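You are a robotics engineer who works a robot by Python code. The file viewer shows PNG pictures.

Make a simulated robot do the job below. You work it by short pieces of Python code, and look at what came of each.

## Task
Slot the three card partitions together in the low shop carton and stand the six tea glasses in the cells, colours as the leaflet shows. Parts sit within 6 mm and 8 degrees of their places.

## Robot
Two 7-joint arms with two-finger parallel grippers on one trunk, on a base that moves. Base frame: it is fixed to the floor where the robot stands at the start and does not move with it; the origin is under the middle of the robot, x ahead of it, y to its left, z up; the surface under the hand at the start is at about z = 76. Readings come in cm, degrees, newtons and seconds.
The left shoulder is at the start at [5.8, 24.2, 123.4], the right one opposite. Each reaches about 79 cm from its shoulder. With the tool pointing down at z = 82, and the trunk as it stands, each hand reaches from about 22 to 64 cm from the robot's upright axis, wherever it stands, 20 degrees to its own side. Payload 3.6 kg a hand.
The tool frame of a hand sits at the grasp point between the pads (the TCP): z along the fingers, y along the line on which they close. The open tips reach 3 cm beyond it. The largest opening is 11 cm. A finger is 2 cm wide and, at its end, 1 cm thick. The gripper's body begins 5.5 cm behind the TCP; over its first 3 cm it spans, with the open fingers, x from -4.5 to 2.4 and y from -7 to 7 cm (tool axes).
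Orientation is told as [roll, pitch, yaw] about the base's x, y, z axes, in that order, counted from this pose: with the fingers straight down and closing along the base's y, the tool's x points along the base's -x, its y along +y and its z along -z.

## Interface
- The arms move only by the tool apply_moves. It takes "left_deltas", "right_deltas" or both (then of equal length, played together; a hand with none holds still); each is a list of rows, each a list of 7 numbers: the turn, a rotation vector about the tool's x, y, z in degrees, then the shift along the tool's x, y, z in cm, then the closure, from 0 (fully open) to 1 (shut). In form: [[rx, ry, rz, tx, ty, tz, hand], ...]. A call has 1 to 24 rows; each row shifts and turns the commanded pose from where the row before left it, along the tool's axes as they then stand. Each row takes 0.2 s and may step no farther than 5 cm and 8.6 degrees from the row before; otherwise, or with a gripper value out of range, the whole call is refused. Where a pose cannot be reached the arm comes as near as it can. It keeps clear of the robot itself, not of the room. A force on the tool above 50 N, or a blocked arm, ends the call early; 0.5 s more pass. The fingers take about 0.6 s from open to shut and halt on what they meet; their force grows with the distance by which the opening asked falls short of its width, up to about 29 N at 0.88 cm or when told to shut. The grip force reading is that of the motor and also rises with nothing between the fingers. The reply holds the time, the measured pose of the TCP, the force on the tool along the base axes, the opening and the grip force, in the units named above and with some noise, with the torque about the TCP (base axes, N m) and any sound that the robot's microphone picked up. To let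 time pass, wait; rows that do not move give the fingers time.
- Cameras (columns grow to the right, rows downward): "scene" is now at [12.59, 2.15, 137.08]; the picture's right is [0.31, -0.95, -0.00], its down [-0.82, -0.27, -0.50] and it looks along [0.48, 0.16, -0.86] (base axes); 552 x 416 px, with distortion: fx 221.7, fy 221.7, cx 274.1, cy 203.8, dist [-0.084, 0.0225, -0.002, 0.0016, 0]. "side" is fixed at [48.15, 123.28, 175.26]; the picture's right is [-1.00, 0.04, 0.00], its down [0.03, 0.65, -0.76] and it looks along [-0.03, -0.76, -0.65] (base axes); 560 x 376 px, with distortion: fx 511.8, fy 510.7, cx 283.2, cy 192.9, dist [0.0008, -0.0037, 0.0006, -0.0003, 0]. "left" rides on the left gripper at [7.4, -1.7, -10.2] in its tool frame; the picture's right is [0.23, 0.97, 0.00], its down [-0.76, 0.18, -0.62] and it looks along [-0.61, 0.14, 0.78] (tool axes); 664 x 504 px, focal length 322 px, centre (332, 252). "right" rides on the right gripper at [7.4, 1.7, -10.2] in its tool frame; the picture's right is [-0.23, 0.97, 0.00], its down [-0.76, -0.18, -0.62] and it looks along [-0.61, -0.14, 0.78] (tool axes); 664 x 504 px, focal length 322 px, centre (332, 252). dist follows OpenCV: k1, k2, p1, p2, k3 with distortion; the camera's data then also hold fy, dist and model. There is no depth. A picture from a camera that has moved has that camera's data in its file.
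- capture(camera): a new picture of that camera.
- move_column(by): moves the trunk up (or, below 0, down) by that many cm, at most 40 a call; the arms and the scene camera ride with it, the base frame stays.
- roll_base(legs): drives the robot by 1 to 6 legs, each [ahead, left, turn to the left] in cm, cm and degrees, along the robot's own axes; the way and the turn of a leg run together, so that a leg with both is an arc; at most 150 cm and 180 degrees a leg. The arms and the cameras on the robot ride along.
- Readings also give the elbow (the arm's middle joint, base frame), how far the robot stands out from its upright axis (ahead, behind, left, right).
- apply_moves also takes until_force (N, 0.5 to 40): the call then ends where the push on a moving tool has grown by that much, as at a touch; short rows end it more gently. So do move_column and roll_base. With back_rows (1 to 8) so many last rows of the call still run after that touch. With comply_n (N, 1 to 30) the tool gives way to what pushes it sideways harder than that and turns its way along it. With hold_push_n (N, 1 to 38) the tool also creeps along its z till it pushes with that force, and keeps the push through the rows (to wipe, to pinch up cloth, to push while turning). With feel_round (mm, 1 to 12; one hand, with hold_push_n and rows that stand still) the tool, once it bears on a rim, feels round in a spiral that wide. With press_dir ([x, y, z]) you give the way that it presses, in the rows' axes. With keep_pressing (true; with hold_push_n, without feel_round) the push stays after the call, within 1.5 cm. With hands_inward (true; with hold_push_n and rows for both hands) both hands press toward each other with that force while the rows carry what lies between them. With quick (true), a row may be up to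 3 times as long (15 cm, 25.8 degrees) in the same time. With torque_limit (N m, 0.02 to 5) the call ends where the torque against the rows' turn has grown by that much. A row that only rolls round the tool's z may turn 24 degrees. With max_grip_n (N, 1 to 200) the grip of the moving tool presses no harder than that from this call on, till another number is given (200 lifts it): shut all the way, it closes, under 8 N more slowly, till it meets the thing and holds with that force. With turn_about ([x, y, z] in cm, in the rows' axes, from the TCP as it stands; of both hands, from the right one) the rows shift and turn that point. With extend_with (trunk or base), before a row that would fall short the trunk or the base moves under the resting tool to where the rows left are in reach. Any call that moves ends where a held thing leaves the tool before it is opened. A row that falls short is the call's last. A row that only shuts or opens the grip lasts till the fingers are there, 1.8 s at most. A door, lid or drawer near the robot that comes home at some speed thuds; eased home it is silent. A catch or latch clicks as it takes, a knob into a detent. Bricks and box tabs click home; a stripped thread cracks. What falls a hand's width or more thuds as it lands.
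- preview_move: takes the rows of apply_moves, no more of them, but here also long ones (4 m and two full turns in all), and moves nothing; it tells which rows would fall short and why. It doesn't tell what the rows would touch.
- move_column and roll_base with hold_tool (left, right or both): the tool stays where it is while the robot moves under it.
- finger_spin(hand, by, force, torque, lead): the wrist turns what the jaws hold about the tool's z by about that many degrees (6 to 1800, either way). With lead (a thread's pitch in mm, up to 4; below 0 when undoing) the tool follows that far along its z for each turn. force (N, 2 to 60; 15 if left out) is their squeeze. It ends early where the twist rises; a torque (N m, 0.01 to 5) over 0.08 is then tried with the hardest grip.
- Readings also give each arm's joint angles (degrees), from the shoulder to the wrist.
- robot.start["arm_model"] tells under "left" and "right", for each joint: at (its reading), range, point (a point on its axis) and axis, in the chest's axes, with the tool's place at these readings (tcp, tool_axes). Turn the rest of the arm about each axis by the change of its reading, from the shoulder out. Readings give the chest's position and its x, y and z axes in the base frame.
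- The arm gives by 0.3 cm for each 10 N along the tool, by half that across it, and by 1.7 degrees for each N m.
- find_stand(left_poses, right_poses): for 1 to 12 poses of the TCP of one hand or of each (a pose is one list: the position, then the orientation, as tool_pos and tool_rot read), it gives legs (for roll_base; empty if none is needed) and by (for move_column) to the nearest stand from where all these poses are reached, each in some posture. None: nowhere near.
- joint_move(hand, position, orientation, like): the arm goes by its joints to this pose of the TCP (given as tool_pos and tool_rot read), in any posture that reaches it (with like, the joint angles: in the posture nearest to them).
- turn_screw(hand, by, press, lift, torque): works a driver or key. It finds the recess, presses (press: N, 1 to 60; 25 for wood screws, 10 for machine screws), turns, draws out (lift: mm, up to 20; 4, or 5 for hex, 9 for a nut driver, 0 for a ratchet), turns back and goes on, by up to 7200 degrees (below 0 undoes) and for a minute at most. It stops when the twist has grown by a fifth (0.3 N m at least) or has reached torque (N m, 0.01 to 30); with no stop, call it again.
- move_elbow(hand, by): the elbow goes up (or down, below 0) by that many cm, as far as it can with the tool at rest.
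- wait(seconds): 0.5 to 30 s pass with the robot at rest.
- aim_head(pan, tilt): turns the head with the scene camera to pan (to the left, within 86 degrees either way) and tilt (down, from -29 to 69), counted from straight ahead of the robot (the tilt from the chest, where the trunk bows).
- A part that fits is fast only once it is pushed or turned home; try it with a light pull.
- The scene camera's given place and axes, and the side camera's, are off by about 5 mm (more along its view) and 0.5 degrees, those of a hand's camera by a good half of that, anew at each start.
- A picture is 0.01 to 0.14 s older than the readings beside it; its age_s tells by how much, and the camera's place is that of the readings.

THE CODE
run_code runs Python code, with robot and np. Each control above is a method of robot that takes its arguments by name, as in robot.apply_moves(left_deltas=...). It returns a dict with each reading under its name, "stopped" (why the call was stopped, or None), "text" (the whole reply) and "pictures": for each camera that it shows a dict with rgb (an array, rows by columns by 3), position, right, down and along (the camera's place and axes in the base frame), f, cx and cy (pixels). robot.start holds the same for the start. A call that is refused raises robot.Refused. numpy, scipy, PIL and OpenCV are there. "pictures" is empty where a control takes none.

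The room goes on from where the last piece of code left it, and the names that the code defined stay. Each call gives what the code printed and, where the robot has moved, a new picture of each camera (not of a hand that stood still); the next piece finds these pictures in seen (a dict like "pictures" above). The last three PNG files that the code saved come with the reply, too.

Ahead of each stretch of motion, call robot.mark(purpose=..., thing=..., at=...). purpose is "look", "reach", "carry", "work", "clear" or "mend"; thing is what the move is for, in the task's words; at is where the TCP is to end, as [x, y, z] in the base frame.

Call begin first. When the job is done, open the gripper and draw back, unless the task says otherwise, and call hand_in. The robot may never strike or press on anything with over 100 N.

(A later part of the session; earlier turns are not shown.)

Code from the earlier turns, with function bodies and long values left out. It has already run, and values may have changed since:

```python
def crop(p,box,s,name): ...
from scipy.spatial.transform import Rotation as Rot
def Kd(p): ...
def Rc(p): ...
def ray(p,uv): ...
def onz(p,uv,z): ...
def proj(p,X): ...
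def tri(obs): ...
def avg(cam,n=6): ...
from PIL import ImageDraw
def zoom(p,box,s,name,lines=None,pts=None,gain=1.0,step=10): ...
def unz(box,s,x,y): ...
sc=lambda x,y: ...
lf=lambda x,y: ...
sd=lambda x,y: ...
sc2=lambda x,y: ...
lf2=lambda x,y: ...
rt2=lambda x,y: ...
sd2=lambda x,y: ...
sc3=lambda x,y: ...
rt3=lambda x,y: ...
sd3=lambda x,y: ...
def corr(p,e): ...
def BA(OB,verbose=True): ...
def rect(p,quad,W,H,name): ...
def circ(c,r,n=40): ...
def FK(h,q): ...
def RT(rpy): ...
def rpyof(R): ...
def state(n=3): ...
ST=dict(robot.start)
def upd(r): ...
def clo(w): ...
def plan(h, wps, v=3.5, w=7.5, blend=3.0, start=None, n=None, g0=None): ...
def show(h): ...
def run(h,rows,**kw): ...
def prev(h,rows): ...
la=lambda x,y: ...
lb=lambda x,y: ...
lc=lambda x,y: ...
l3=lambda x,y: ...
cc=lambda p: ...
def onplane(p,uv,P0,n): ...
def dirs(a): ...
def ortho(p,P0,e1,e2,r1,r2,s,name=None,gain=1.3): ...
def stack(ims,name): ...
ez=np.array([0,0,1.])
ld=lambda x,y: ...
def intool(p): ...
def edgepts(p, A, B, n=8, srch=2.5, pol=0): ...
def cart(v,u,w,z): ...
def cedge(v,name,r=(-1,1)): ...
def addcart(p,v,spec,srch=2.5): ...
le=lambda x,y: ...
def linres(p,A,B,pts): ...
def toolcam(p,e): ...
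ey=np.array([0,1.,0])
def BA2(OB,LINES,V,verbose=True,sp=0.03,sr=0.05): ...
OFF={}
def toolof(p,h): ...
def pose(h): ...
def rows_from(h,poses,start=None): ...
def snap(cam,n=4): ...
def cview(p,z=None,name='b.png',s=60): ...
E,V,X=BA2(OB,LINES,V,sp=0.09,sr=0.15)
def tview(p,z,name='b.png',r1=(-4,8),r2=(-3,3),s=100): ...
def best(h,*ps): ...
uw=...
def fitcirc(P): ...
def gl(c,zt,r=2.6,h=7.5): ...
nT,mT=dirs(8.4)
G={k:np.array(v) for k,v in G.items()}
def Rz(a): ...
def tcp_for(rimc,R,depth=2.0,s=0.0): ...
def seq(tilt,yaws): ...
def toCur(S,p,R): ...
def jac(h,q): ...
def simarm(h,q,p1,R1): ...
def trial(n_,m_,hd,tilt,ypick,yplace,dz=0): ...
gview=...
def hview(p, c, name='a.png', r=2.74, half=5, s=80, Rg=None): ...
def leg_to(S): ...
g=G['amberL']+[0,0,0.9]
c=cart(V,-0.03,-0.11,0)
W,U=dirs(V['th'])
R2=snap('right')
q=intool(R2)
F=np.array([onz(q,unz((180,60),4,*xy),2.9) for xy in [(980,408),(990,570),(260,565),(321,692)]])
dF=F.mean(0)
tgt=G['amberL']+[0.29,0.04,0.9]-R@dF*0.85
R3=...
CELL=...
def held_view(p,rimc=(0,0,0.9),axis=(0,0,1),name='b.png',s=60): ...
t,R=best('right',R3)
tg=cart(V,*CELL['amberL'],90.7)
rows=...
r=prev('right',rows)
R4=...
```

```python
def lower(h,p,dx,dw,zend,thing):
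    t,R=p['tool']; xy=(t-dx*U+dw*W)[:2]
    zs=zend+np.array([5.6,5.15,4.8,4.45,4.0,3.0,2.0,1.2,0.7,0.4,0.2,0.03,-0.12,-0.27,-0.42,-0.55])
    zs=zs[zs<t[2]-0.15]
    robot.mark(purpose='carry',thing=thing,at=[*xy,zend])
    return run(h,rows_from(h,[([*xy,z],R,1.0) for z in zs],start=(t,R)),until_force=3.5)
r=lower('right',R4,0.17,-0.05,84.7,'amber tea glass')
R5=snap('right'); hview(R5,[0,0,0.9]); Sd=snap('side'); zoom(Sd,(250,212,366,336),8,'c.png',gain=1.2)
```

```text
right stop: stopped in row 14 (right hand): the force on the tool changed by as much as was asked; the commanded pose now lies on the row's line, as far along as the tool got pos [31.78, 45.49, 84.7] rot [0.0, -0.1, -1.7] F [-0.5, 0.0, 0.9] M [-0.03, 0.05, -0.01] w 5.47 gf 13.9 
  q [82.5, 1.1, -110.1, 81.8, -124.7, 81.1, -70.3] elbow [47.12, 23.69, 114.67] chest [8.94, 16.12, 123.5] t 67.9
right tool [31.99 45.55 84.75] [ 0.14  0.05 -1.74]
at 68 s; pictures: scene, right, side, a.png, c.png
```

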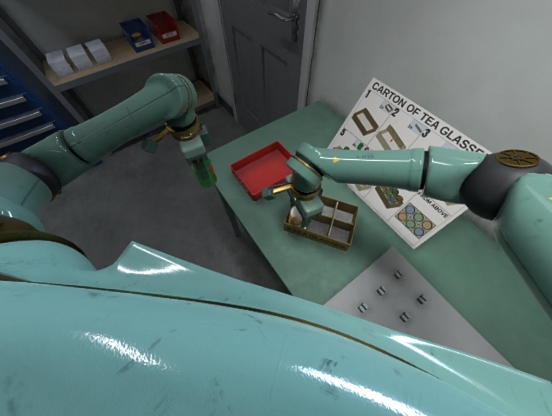

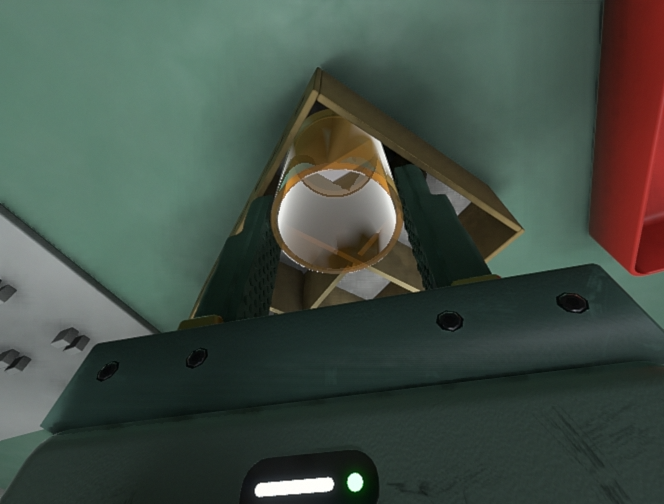

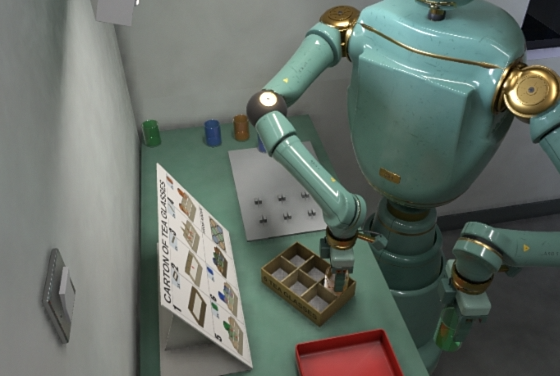

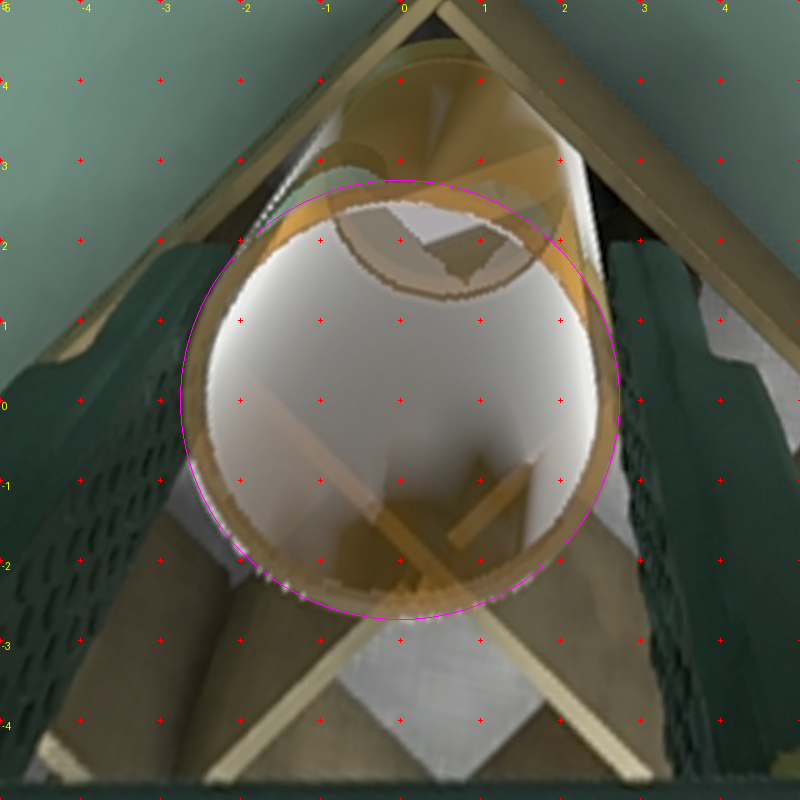

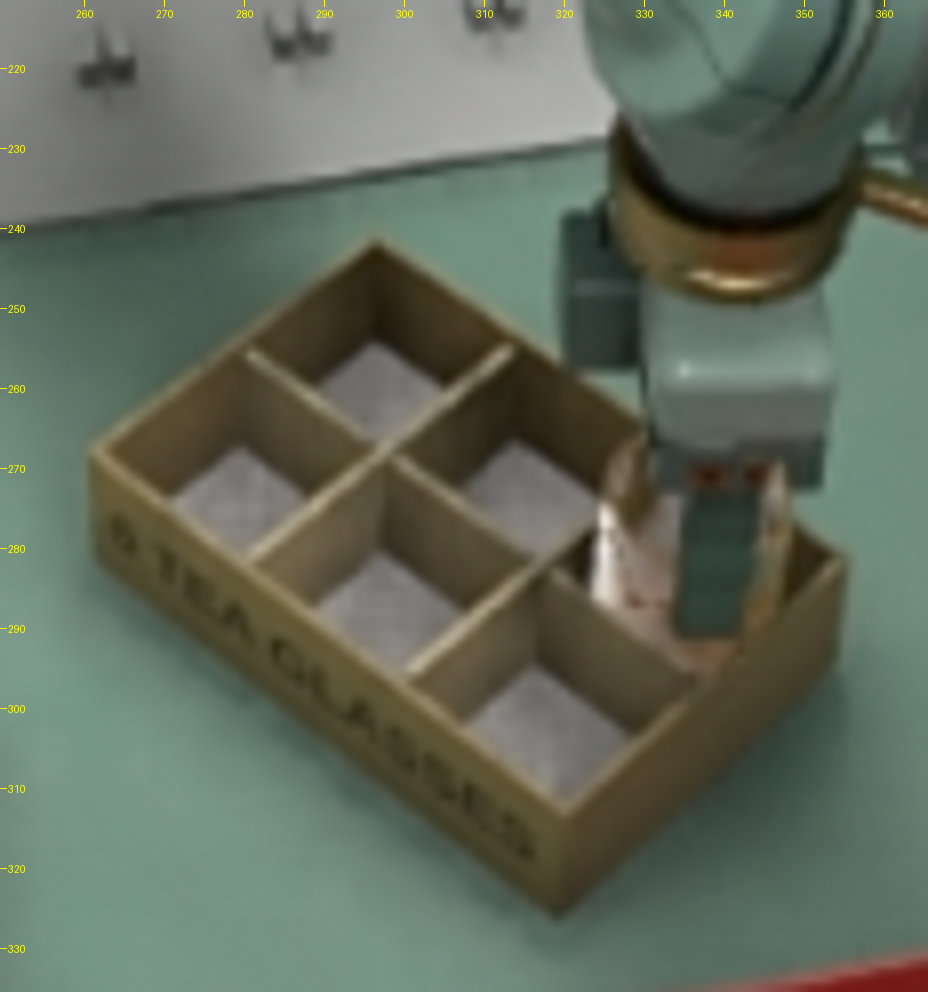

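```python
def predict(h,rows):
    p,R=best(h); q=ST[h+'_joint angles']; Q=[];El=[]
    for r in rows:
        p=p+R@np.array(r[3:6]); R=R@Rot.from_rotvec(np.radians(r[:3])).as_matrix(); q,pts=simarm(h,q,p,R); Q.append(q.copy()); El.append([pts[3]@nT,pts[3]@mT,pts[3][2]])
    Q=np.array(Q);El=np.array(El); print('q min',Q.min(0).round(0),'max',Q.max(0).round(0),'elbow n,m,z min',El.min(0).round(1),'max',El.max(0).round(1),'step',max(np.linalg.norm(r[3:6]) for r in rows).round(2)); return El
def release(h,thing,w=6.8):
    t,R=best(h); robot.mark(purpose='clear',thing=thing,at=list(t+[0,0,6]))
    run(h,[[0,0,0,0,0,0,clo(w)]])
release('right','amber tea glass')
t,R=best('right'); g=G['amberR']+[0,0,0.9]
rows=plan('right',[(t+[0,0,7],None,None),([54,10,92],[0,0,-28],clo(8)),(g+[0,0,4.6],[0,0,-50],None)],v=4.0,blend=2.5,start=(t,R))
r=prev('right',rows); El=predict('right',rows)
if 'every row' in r['text'] and El[:,1].min()>-36.5:
    robot.mark(purpose='reach',thing='second amber tea glass',at=list(g))
    run('right',rows); R6=snap('right'); gview(R6,G['amberR'],r=2.74)
    Sd=snap('side'); zoom(Sd,(250,212,366,336),8,'c.png',gain=1.2)
```

```text
right stop: None pos [31.78, 45.5, 84.7] rot [0.0, -0.1, -1.7] F [0.2, 0.2, 0.0] M [0.0, 0.0, -0.05] w 6.84 gf 0.1 
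  q [82.5, 1.1, -110.1, 81.8, -124.6, 81.1, -70.4] elbow [47.12, 23.69, 114.67] chest [8.95, 16.12, 123.5] t 68.5
22 rows: every row is in reach
q min [  84.    2. -122.   84. -135.   70. -126.] max [ 100.  133. -107.  132. -118.   87.  -58.] elbow n,m,z min [ 26.7 -34.7 116. ] max [ 58.7  16.4 122.9] step 3.96
right stop: None pos [55.18, -23.37, 89.2] rot [0.0, 0.0, -50.0] F [-0.3, -0.1, 0.2] M [0.01, -0.01, 0.04] w 7.95 gf 0.2 
  q [92.8, 133.9, -118.5, 109.7, -118.5, 70.7, -126.1] elbow [31.27, -30.43, 122.95] chest [8.96, 15.92, 123.37] t 73.9
right tool [ 55.33 -23.45  89.15] [  0.1    0.05 -49.97]
at 74 s; pictures: scene, right, side, b.png, c.png
```

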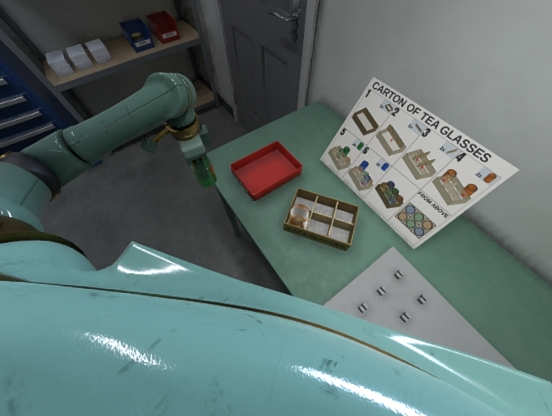

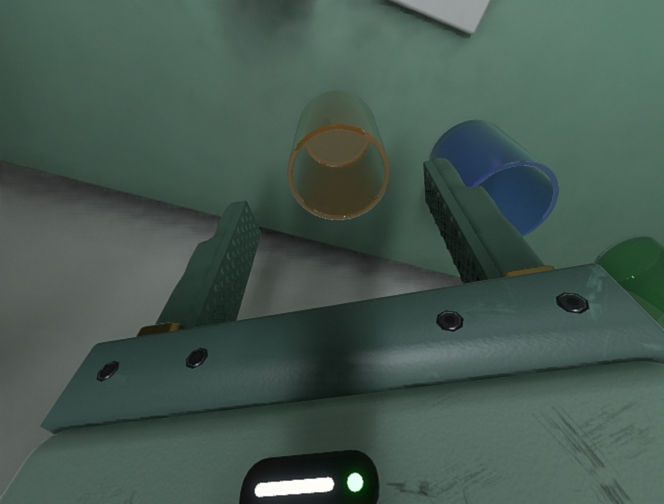

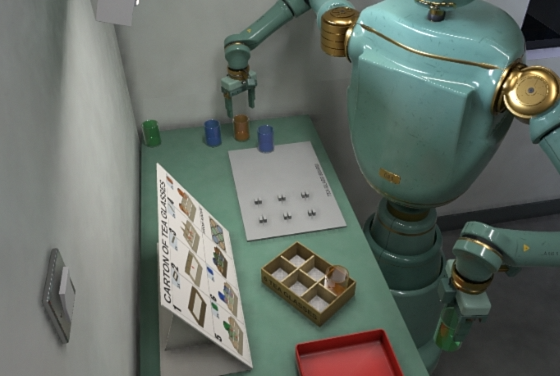

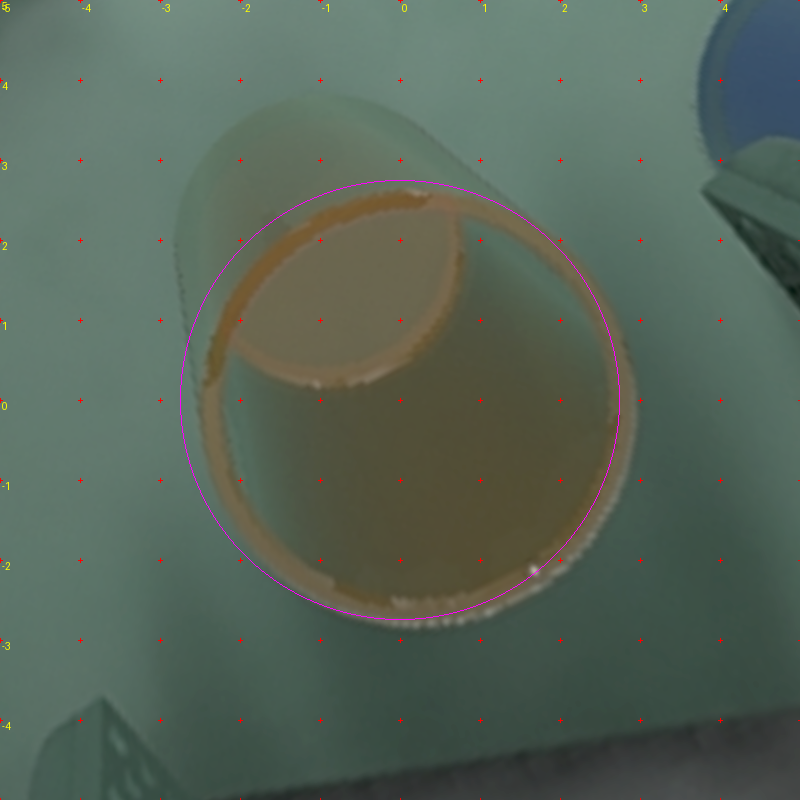

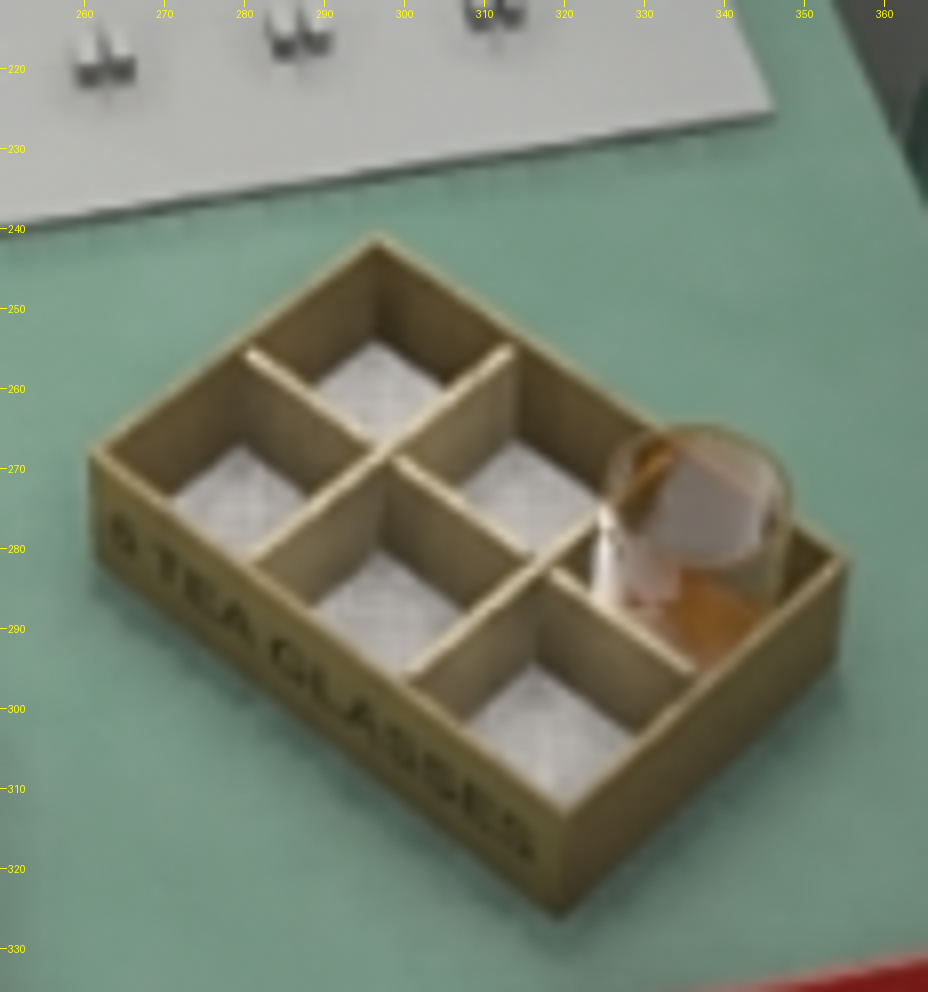

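```python
def grab(h,p,tgt,rpy,thing):
    t,R=p['tool']; robot.mark(purpose='reach',thing=thing,at=list(tgt))
    run(h,plan(h,[(tgt,rpy,clo(7.0))],v=1.7,start=(t,R))+[[0,0,0,0,0,0,1.0]],max_grip_n=14)
    return 5.2<ST[h+'_width']<5.7 and ST['stopped'] is None
ok=grab('right',R6,G['amberR']+[0.22,-0.10,0.9],[0.05,0.03,-50],'second amber tea glass')
t,R=best('right'); tg=cart(V,*CELL['amberR'],90.7)
rows=plan('right',[(t+[0,0,12],None,None),([55,8,96],[0,0,-26],None),(tg+[0,0,2.4],[0,0,-1.8],None),(tg,None,None)],v=3.8,blend=2.0,start=(t,R))
r=prev('right',rows); El=predict('right',rows)
if ok and 'every row' in r['text'] and El[:,1].min()>-36.5:
    robot.mark(purpose='carry',thing='second amber tea glass',at=[tg[0],tg[1],84.7])
    run('right',rows); R7=snap('right'); held_view(R7); hview(R7,[0,0,0.9])
```

```text
right stop: None pos [55.4, -23.45, 84.53] rot [-0.2, 0.0, -50.5] F [-0.6, -0.2, 1.0] M [0.0, -0.05, 0.02] w 5.32 gf 10.5 
  q [99.6, 130.5, -129.1, 103.7, -120.3, 65.2, -123.5] elbow [33.05, -30.32, 120.31] chest [8.98, 16.06, 123.58] t 76.0
23 rows: every row is in reach
q min [  85.   23. -126.   92. -131.   67. -129.] max [  97.  137.  -99.  134. -115.   94.  -80.] elbow n,m,z min [ 25.3 -34.8 117.1] max [ 58.5   6.5 126.4] step 3.68
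right stop: None pos [44.68, 40.96, 90.35] rot [0.0, 0.0, -1.6] F [0.3, 0.3, -0.7] M [0.01, -0.02, -0.02] w 5.34 gf 13.9 
  q [84.5, 23.0, -99.7, 91.9, -128.6, 91.1, -88.2] elbow [54.7, 14.51, 116.92] chest [8.95, 15.91, 123.58] t 81.6
right tool [44.89 41.15 90.39] [ 0.29 -0.   -1.65]
glass bottom (image x, w, z) 5.97 3.25 81.99 cam [ -0.22  -0.93 100.66]
at 82 s; pictures: scene, right, side, b.png, a.png
```

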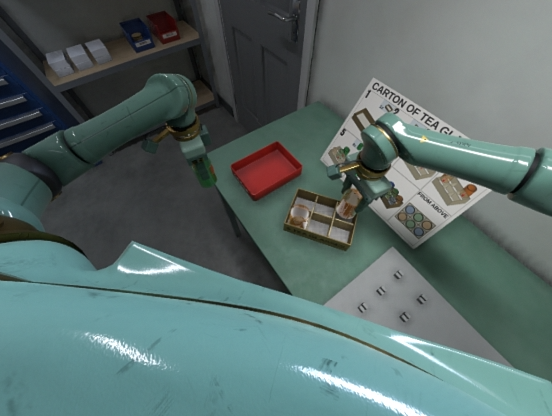

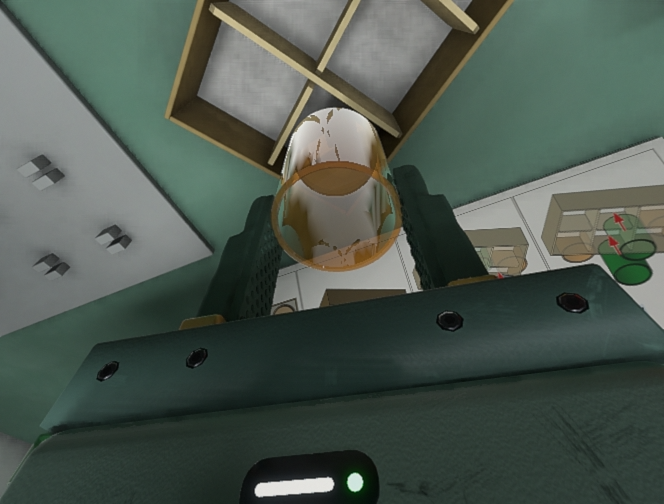

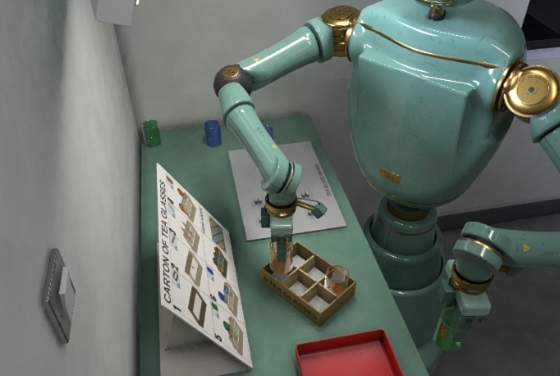

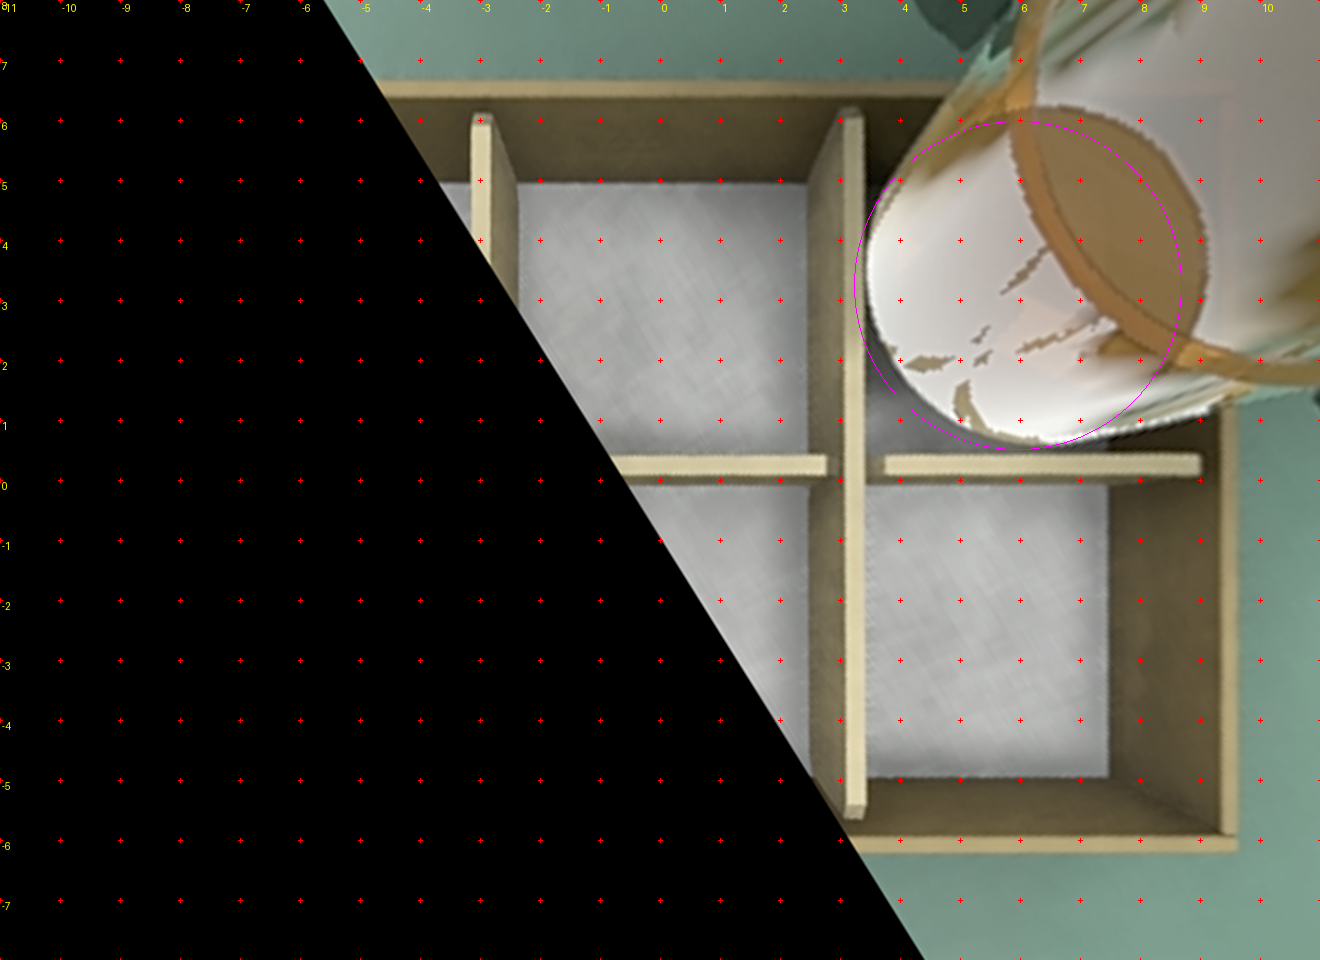

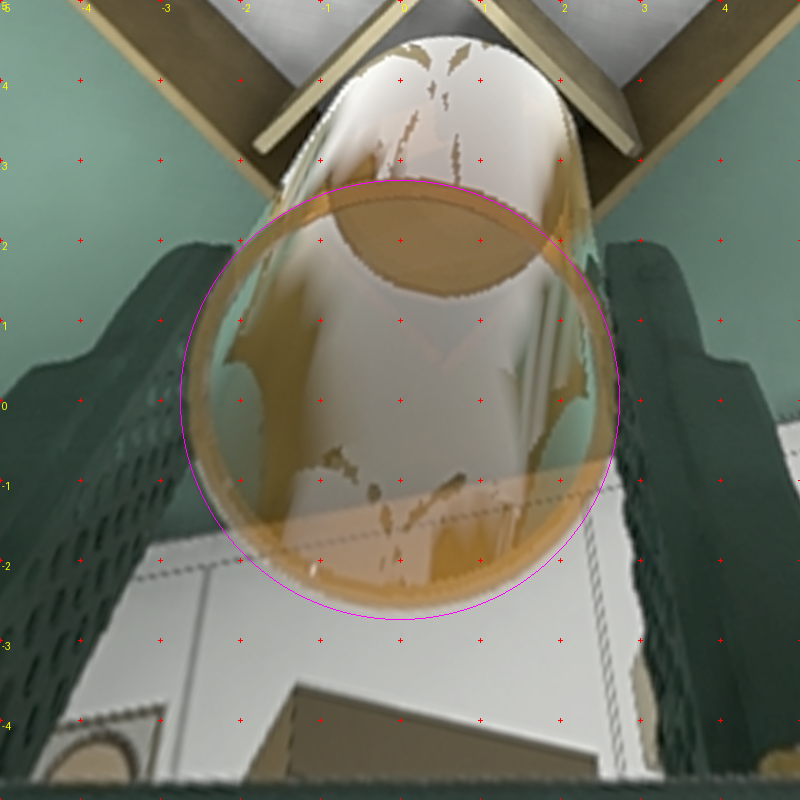

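```python
def lower(h,p,dx,dw,zend,thing):
    t,R=p['tool']; xy=(t-dx*U+dw*W)[:2]
    zs=zend+np.array([5.6,5.15,4.8,4.45,4.0,3.0,2.0,1.2,0.7,0.4,0.2,0.03,-0.12,-0.27,-0.42,-0.55])
    zs=np.r_[t[2]-0.2,zs[zs<t[2]-0.4]]
    robot.mark(purpose='carry',thing=thing,at=[*xy,zend])
    return run(h,rows_from(h,[([*xy,z],R,1.0) for z in zs],start=(t,R)),until_force=3.5)
r=lower('right',R7,0.45,0.21,84.78,'second amber tea glass')
R8=snap('right'); held_view(R8); Sd=snap('side'); zoom(Sd,(250,212,366,336),8,'c.png',gain=1.2)
zoom(cc(Sd),(135,105,345,230),6,'a.png',gain=1.2,lines=gl(G['greenF'],83.5,2.72)+gl(G['blueF'],83.5,2.72))
```

```text
right stop: stopped in row 14 (right hand): the force on the tool changed by as much as was asked; the commanded pose now lies on the row's line, as far along as the tool got pos [45.11, 40.73, 84.97] rot [0.0, 0.0, -1.5] F [-0.3, 0.2, -0.5] M [-0.01, -0.01, -0.01] w 5.34 gf 13.8 
  q [78.6, 21.5, -101.4, 86.1, -130.5, 85.0, -88.4] elbow [53.84, 14.7, 113.97] chest [8.95, 15.9, 123.57] t 85.4
right tool [45.34 40.84 84.87] [ 0.06  0.07 -1.65]
glass bottom (image x, w, z) 6.51 3.33 76.47 cam [ 0.29 -0.78 95.15]
at 85 s; pictures: scene, right, side, b.png, c.png, a.png
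```

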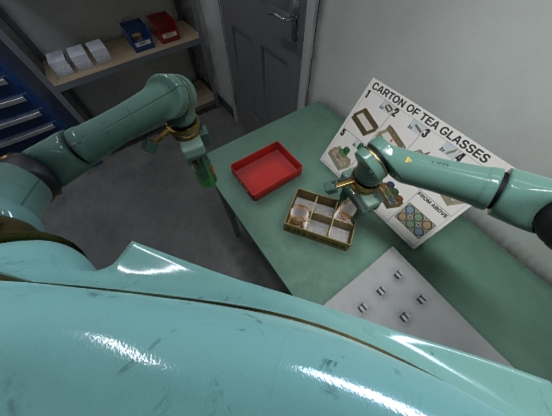

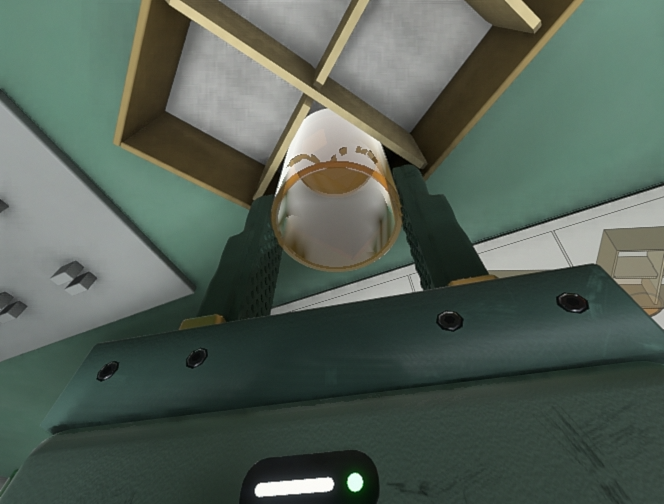

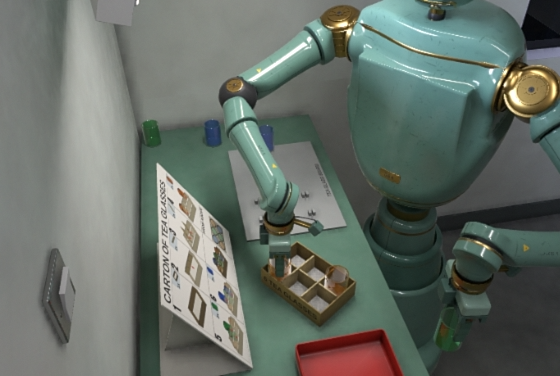

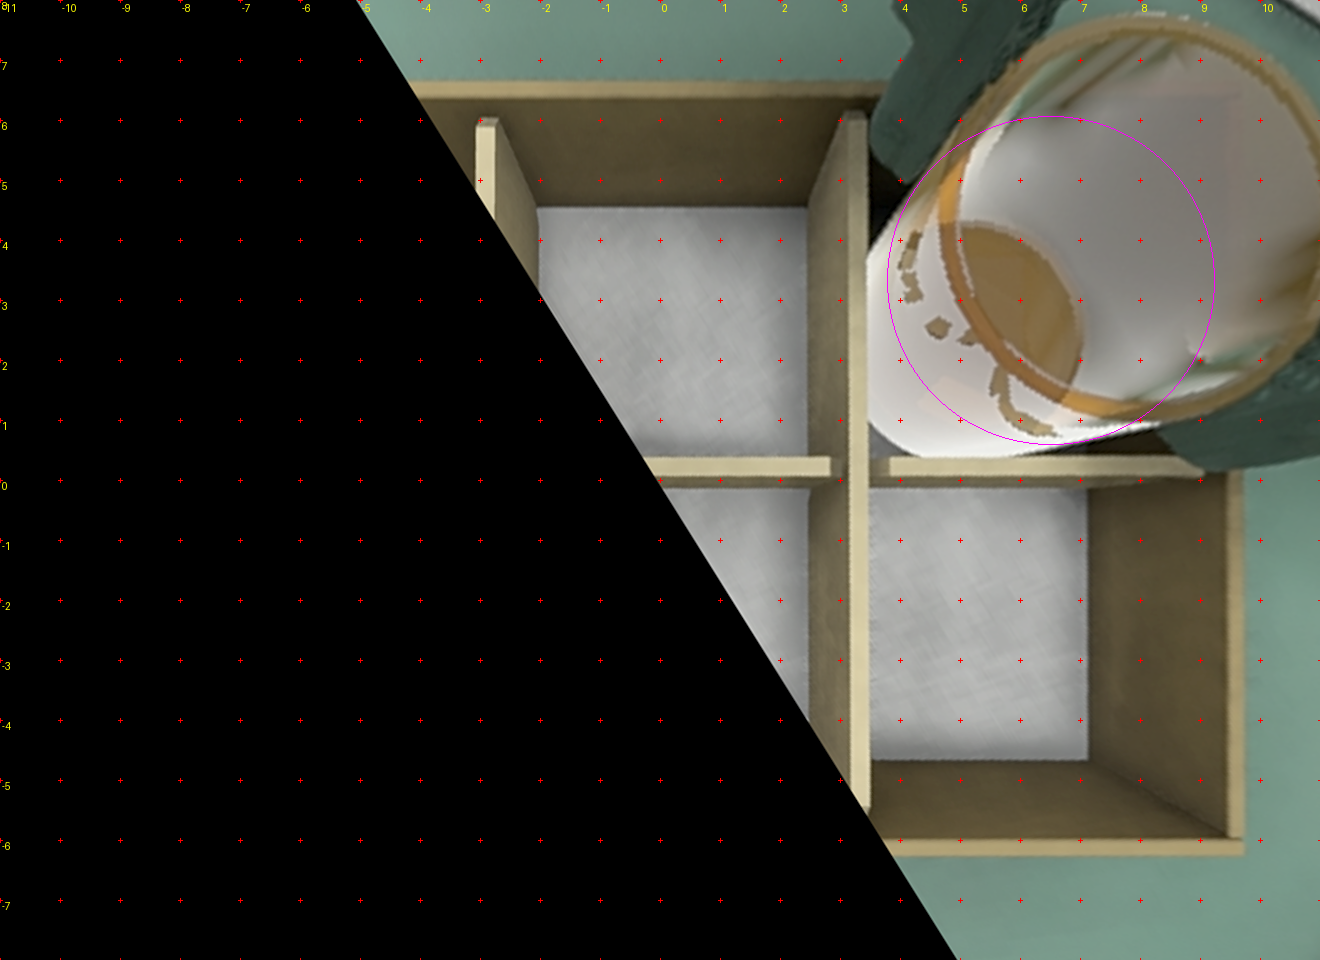

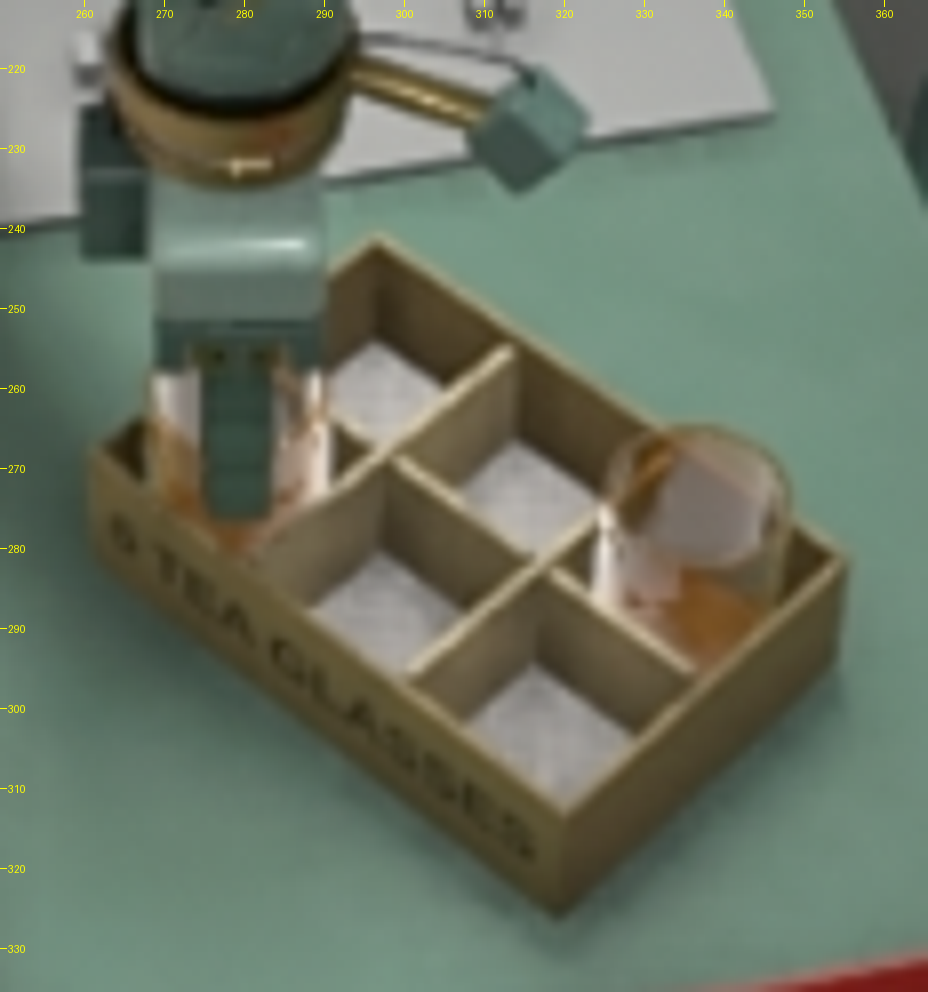

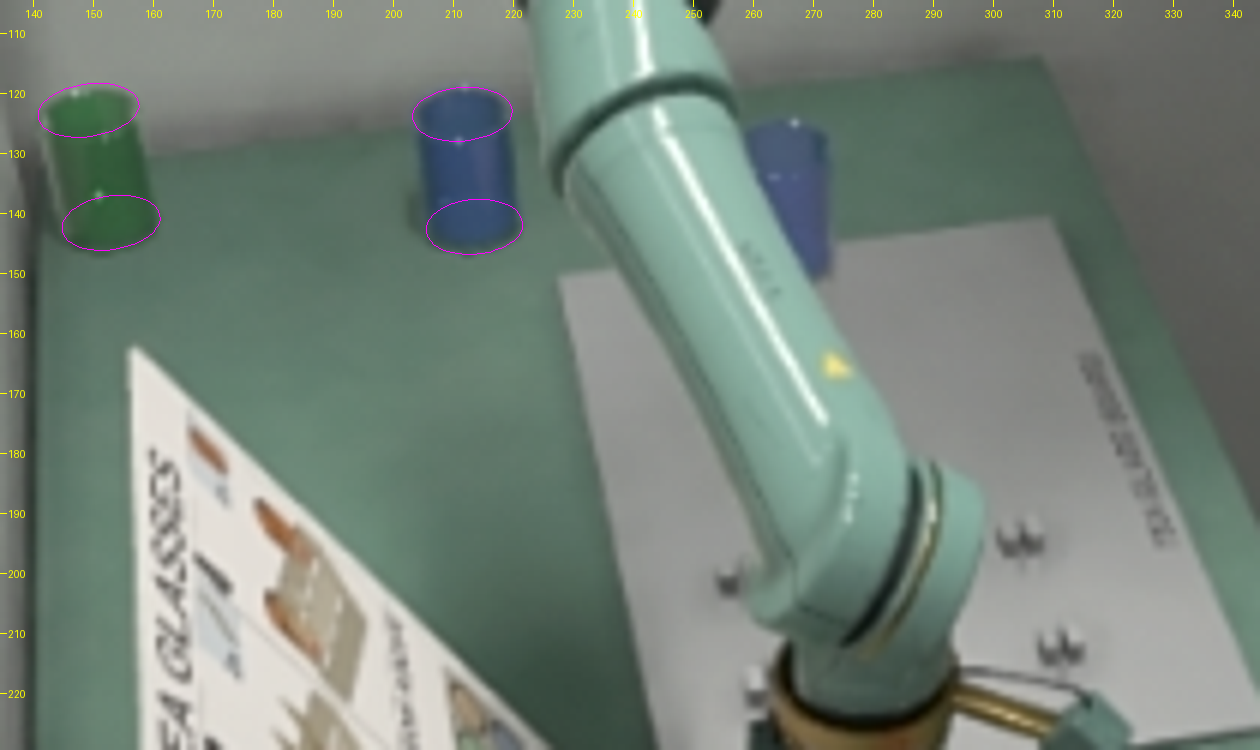

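```python
release('right','second amber tea glass')
t,R=best('right'); Rg=RT([0,-24,-28]); g=tcp_for(G['greenF'],Rg,depth=1.8,s=0.35); hv=g-Rg[:,2]*3.0+[0,0,1.8]; print(g,hv)
rows=plan('right',[(t+[0,0,7],None,None),([60,5,92],[0,-13,-18],clo(7.6)),(hv,Rg,None)],v=3.9,blend=2.5,start=(t,R))
r=prev('right',rows); El=predict('right',rows)
full=rows_from('right',[(t+[0,0,7],R,0.),([60,5,92],[0,-13,-18],0.),(hv,Rg,0.),(g,Rg,0.),(g+[-3,2,9],Rg,0.),([56,10,94],[0,-24,-15],0.),(tcp_for(cart(V,*CELL['greenF'],94),RT([0,-24,-1.8])),[0,-24,-1.8],0.),(tcp_for(cart(V,*CELL['greenF'],83.5),RT([0,-24,-1.8])),[0,-24,-1.8],0.)])
r2=prev('right',full); predict('right',full)
if 'every row' in r['text'] and 'every row' in r2['text']:
    robot.mark(purpose='reach',thing='green tea glass in the corner',at=list(g))
    run('right',rows); R9=snap('right'); gview(R9,G['greenF'],r=2.72)
```

```text
right stop: None pos [45.1, 40.74, 84.97] rot [-0.1, 0.0, -1.6] F [-0.4, 0.3, -0.1] M [0.03, 0.0, 0.02] w 6.81 gf 0.0 
  q [78.6, 21.5, -101.4, 86.0, -130.4, 85.0, -88.4] elbow [53.84, 14.7, 113.97] chest [8.94, 15.9, 123.58] t 86.1
[ 84.62 -21.66  84.35] [ 83.54 -21.09  88.89]
22 rows: every row is in reach
q min [  81.   22. -122.   60. -146.   45. -138.] max [  90.  100. -100.  128. -102.   92.  -83.] elbow n,m,z min [ 44.2 -30.  114.8] max [ 58.4   6.7 122.5] step 3.89
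8 rows: every row is in reach
q min [  75.    1. -125.   46. -166.   35. -146.] max [  98.   98. -100.  139.  -77.  116.  -80.] elbow n,m,z min [ 45.  -29.5 111.8] max [ 56.6  15.8 122.1] step 39.2
right stop: None pos [83.67, -21.04, 89.22] rot [-0.2, -24.1, -27.8] F [0.0, 0.1, -0.9] M [0.01, 0.0, 0.01] w 7.42 gf 0.1 
  q [86.4, 89.2, -119.0, 60.2, -103.9, 46.7, -138.2] elbow [51.74, -19.2, 121.58] chest [8.96, 15.87, 123.57] t 91.1
right tool [ 83.93 -21.09  89.29] [  0.05 -24.05 -27.92]
at 91 s; pictures: scene, right, side, b.png
```

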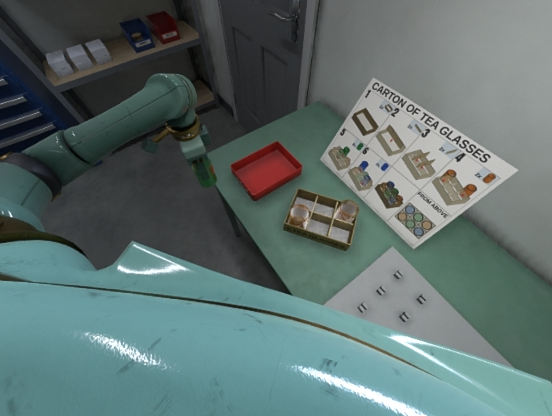

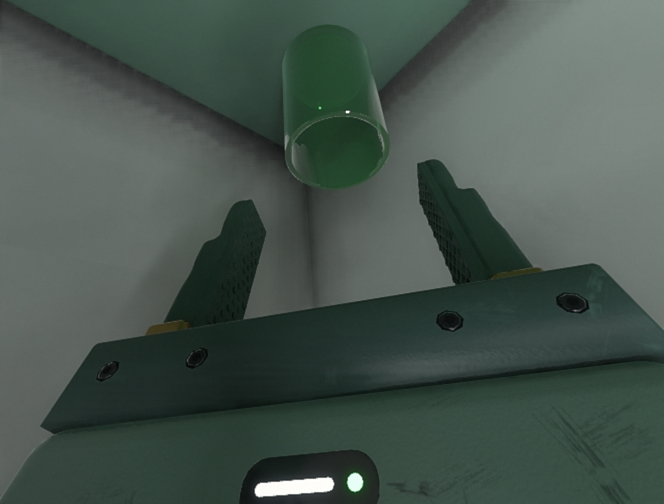

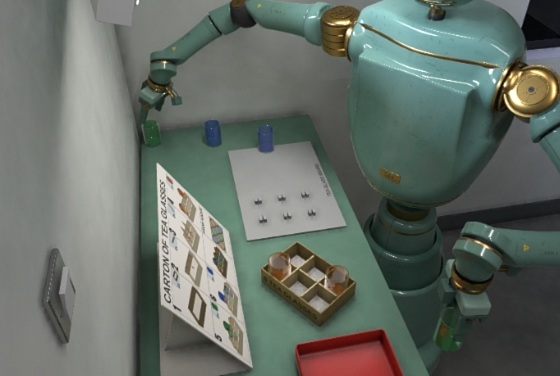

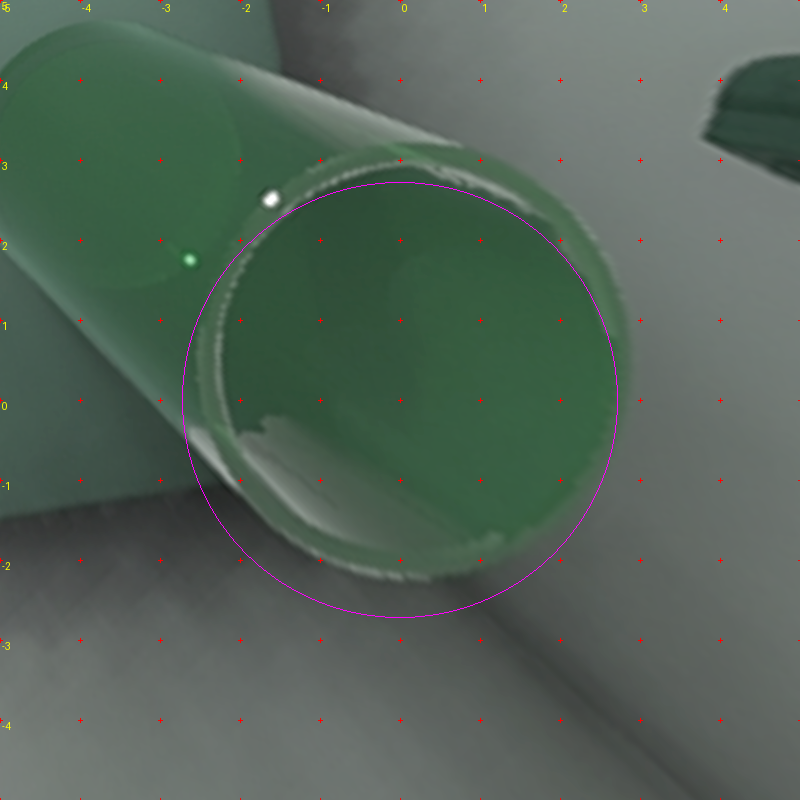

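```python
gc=G['greenF']+[0.18,0.48,0]; Rg=R9['tool'][1]; g=tcp_for(gc,Rg,depth=1.8,s=0.3)
ok=grab('right',R9,g,Rg,'green tea glass in the corner')
R10=snap('right'); rimT=Rg.T@(gc-g); axT=Rg.T@(-ez); RgT=Rg.T@RT([0,0,-27.9]); print(rimT,axT)
hview(R10,rimT,Rg=RgT,r=2.71)
t,R=best('right',R10)
for yw in (-6,-1.8,95):
    Rp=RT([0,-24.05,yw]); tg=cart(V,*CELL['greenF'],90.0)-Rp@rimT
    rows=plan('right',[(t+[-2.5,1.5,9],None,None),([58,12,95],[0,-24.05,(yw-28)/2],None),(tg+[0,0,4.2],Rp,None),(tg,None,None)],v=4.2,blend=2.0,start=(t,R))
    try: prev('right',rows); predict('right',rows)
    except Exception as e: print(e)
```

```text
right stop: None pos [84.34, -21.3, 84.14] rot [-0.4, -24.2, -27.8] F [-0.1, 0.2, 1.0] M [-0.03, -0.03, -0.04] w 5.38 gf 13.8 
  q [73.0, 79.1, -121.3, 47.4, -82.1, 35.3, -142.8] elbow [54.22, -15.27, 118.57] chest [8.94, 15.88, 123.57] t 94.2
right tool [ 84.48 -21.27  84.07] [ -0.17 -24.12 -27.83]
[-0.46  0.    1.13] [ 0.41 -0.    0.91]
23 rows: every row is in reach
q min [  79.    3. -122.   53. -163.   38. -138.] max [  91.  102. -100.  133.  -92.  121.  -77.] elbow n,m,z min [ 43.4 -30.5 115.3] max [ 58.5  15.7 122.8] step 4.2
23 rows: every row is in reach
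q min [  79.    4. -122.   53. -163.   38. -138.] max [  91.  102. -100.  134.  -92.  120.  -79.] elbow n,m,z min [ 43.4 -30.6 115.3] max [ 58.5  15.4 122.9] step 4.2
23 rows: every row is in reach
q min [  79.   26. -122.   53. -156.   38. -159.] max [  91.  105. -103.  138.  -92.   77. -129.] elbow n,m,z min [ 41.6 -31.5 117. ] max [ 58.5   4.8 123.2] step 4.14
at 94 s; pictures: scene, right, side, a.png
```

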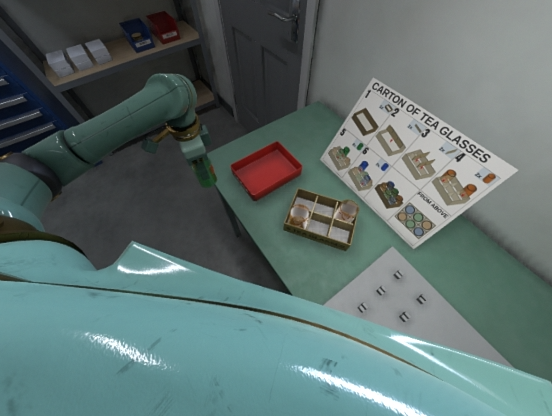

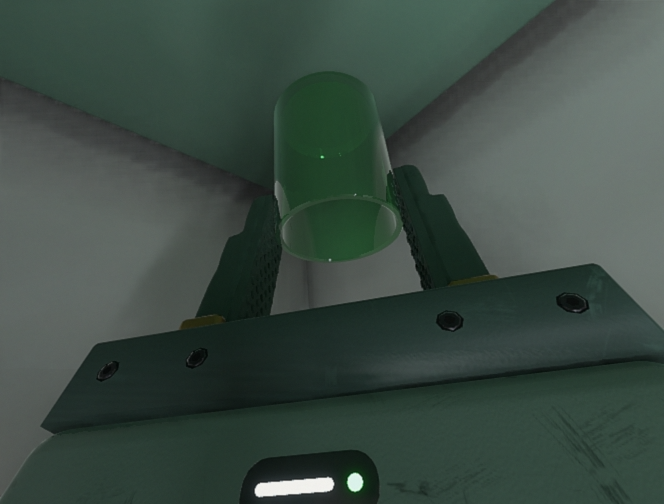

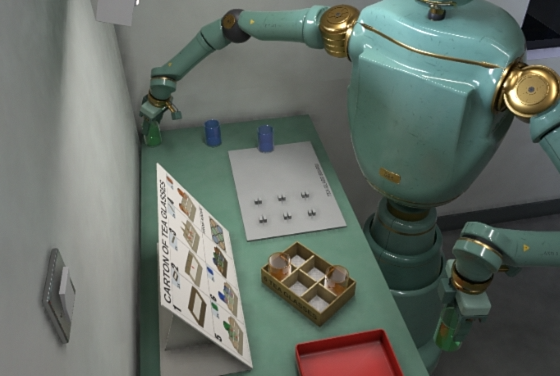

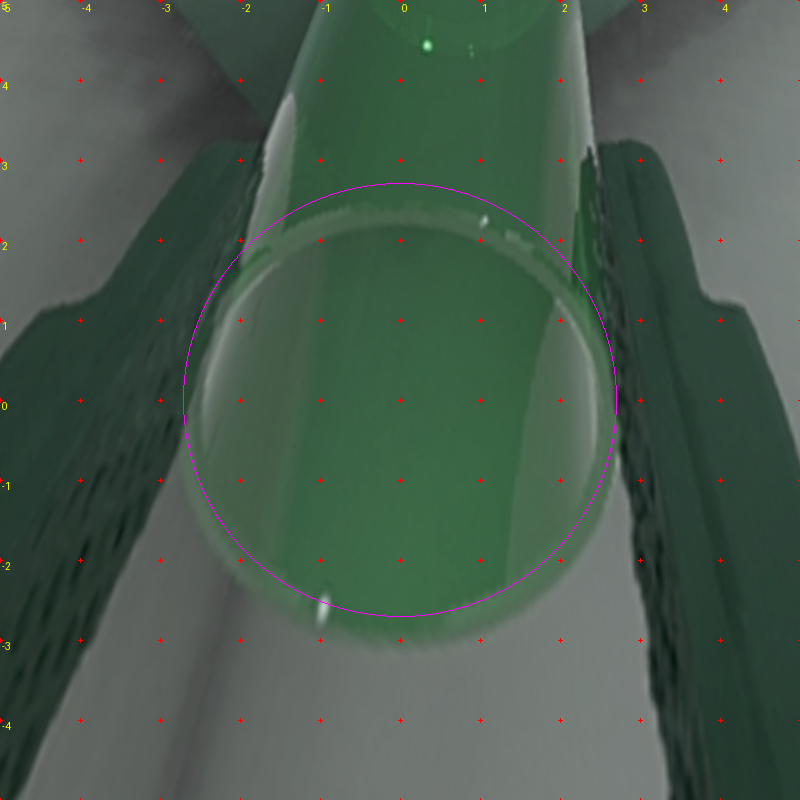

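```python
t,R=best('right',R10)
rimT=rimT+RgT@np.array([-0.17,0,-0.11]); axT=R10['tool'][1].T@(-ez); print(rimT,axT)
Rp=Rz(-3+27.83)@R; tg=cart(V,*CELL['greenF'],90.0)-Rp@rimT
rows=plan('right',[(t+[-2.5,1.5,9],None,None),([59,11,95.5],Rz(12)@R,None),(tg+[0,0,4.4],Rp,None),(tg,None,None)],v=4.1,blend=1.6,start=(t,R))
r=prev('right',rows)
chk=rows_from('right',[(t+[-2.5,1.5,9],R,1.),([59,11,95.5],Rz(12)@R,1.),(tg+[0,0,4.4],Rp,1.),(tg-[0,0,7],Rp,1.)],start=(t,R)); r2=prev('right',chk)
if ok and 'every row' in r['text'] and 'every row' in r2['text']:
    robot.mark(purpose='carry',thing='green tea glass',at=[tg[0],tg[1],84.5])
    run('right',rows); R11=snap('right'); held_view(R11,rimT,axT)
    def cyl(c,a,r=2.71,h=7.5):
        a=np.array(a,float); e1=np.cross(ey,a); e1/=np.linalg.norm(e1); e2=np.cross(a,e1); th=np.linspace(0,2*np.pi,50)[:,None]
        return [np.array(c)+k*a+r*(np.cos(th)*e1+np.sin(th)*e2) for k in (0,h)]
    zoom(intool(R11),(230,40,450,280),4,'a.png',lines=cyl(rimT,axT),step=20,gain=1.3)
```

```text
[-0.66  0.    1.1 ] [0.41 0.   0.91]
24 rows: every row is in reach
4 rows: every row is in reach
right stop: None pos [39.61, 45.51, 91.02] rot [-0.1, -24.2, -3.1] F [-0.2, -0.6, -0.8] M [0.0, -0.01, 0.01] w 5.38 gf 14.4 
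  q [90.9, 0.7, -112.0, 85.3, -142.8, 103.6, -73.1] elbow [47.52, 24.44, 119.49] chest [8.93, 15.9, 123.63] t 100.2
right tool [39.94 45.58 91.05] [ -0.06 -24.15  -3.19]
glass bottom (image x, w, z) 0.13 3.38 82.82 cam [-9.57 -3.74 97.42]
at 100 s; pictures: scene, right, side, b.png, a.png
```

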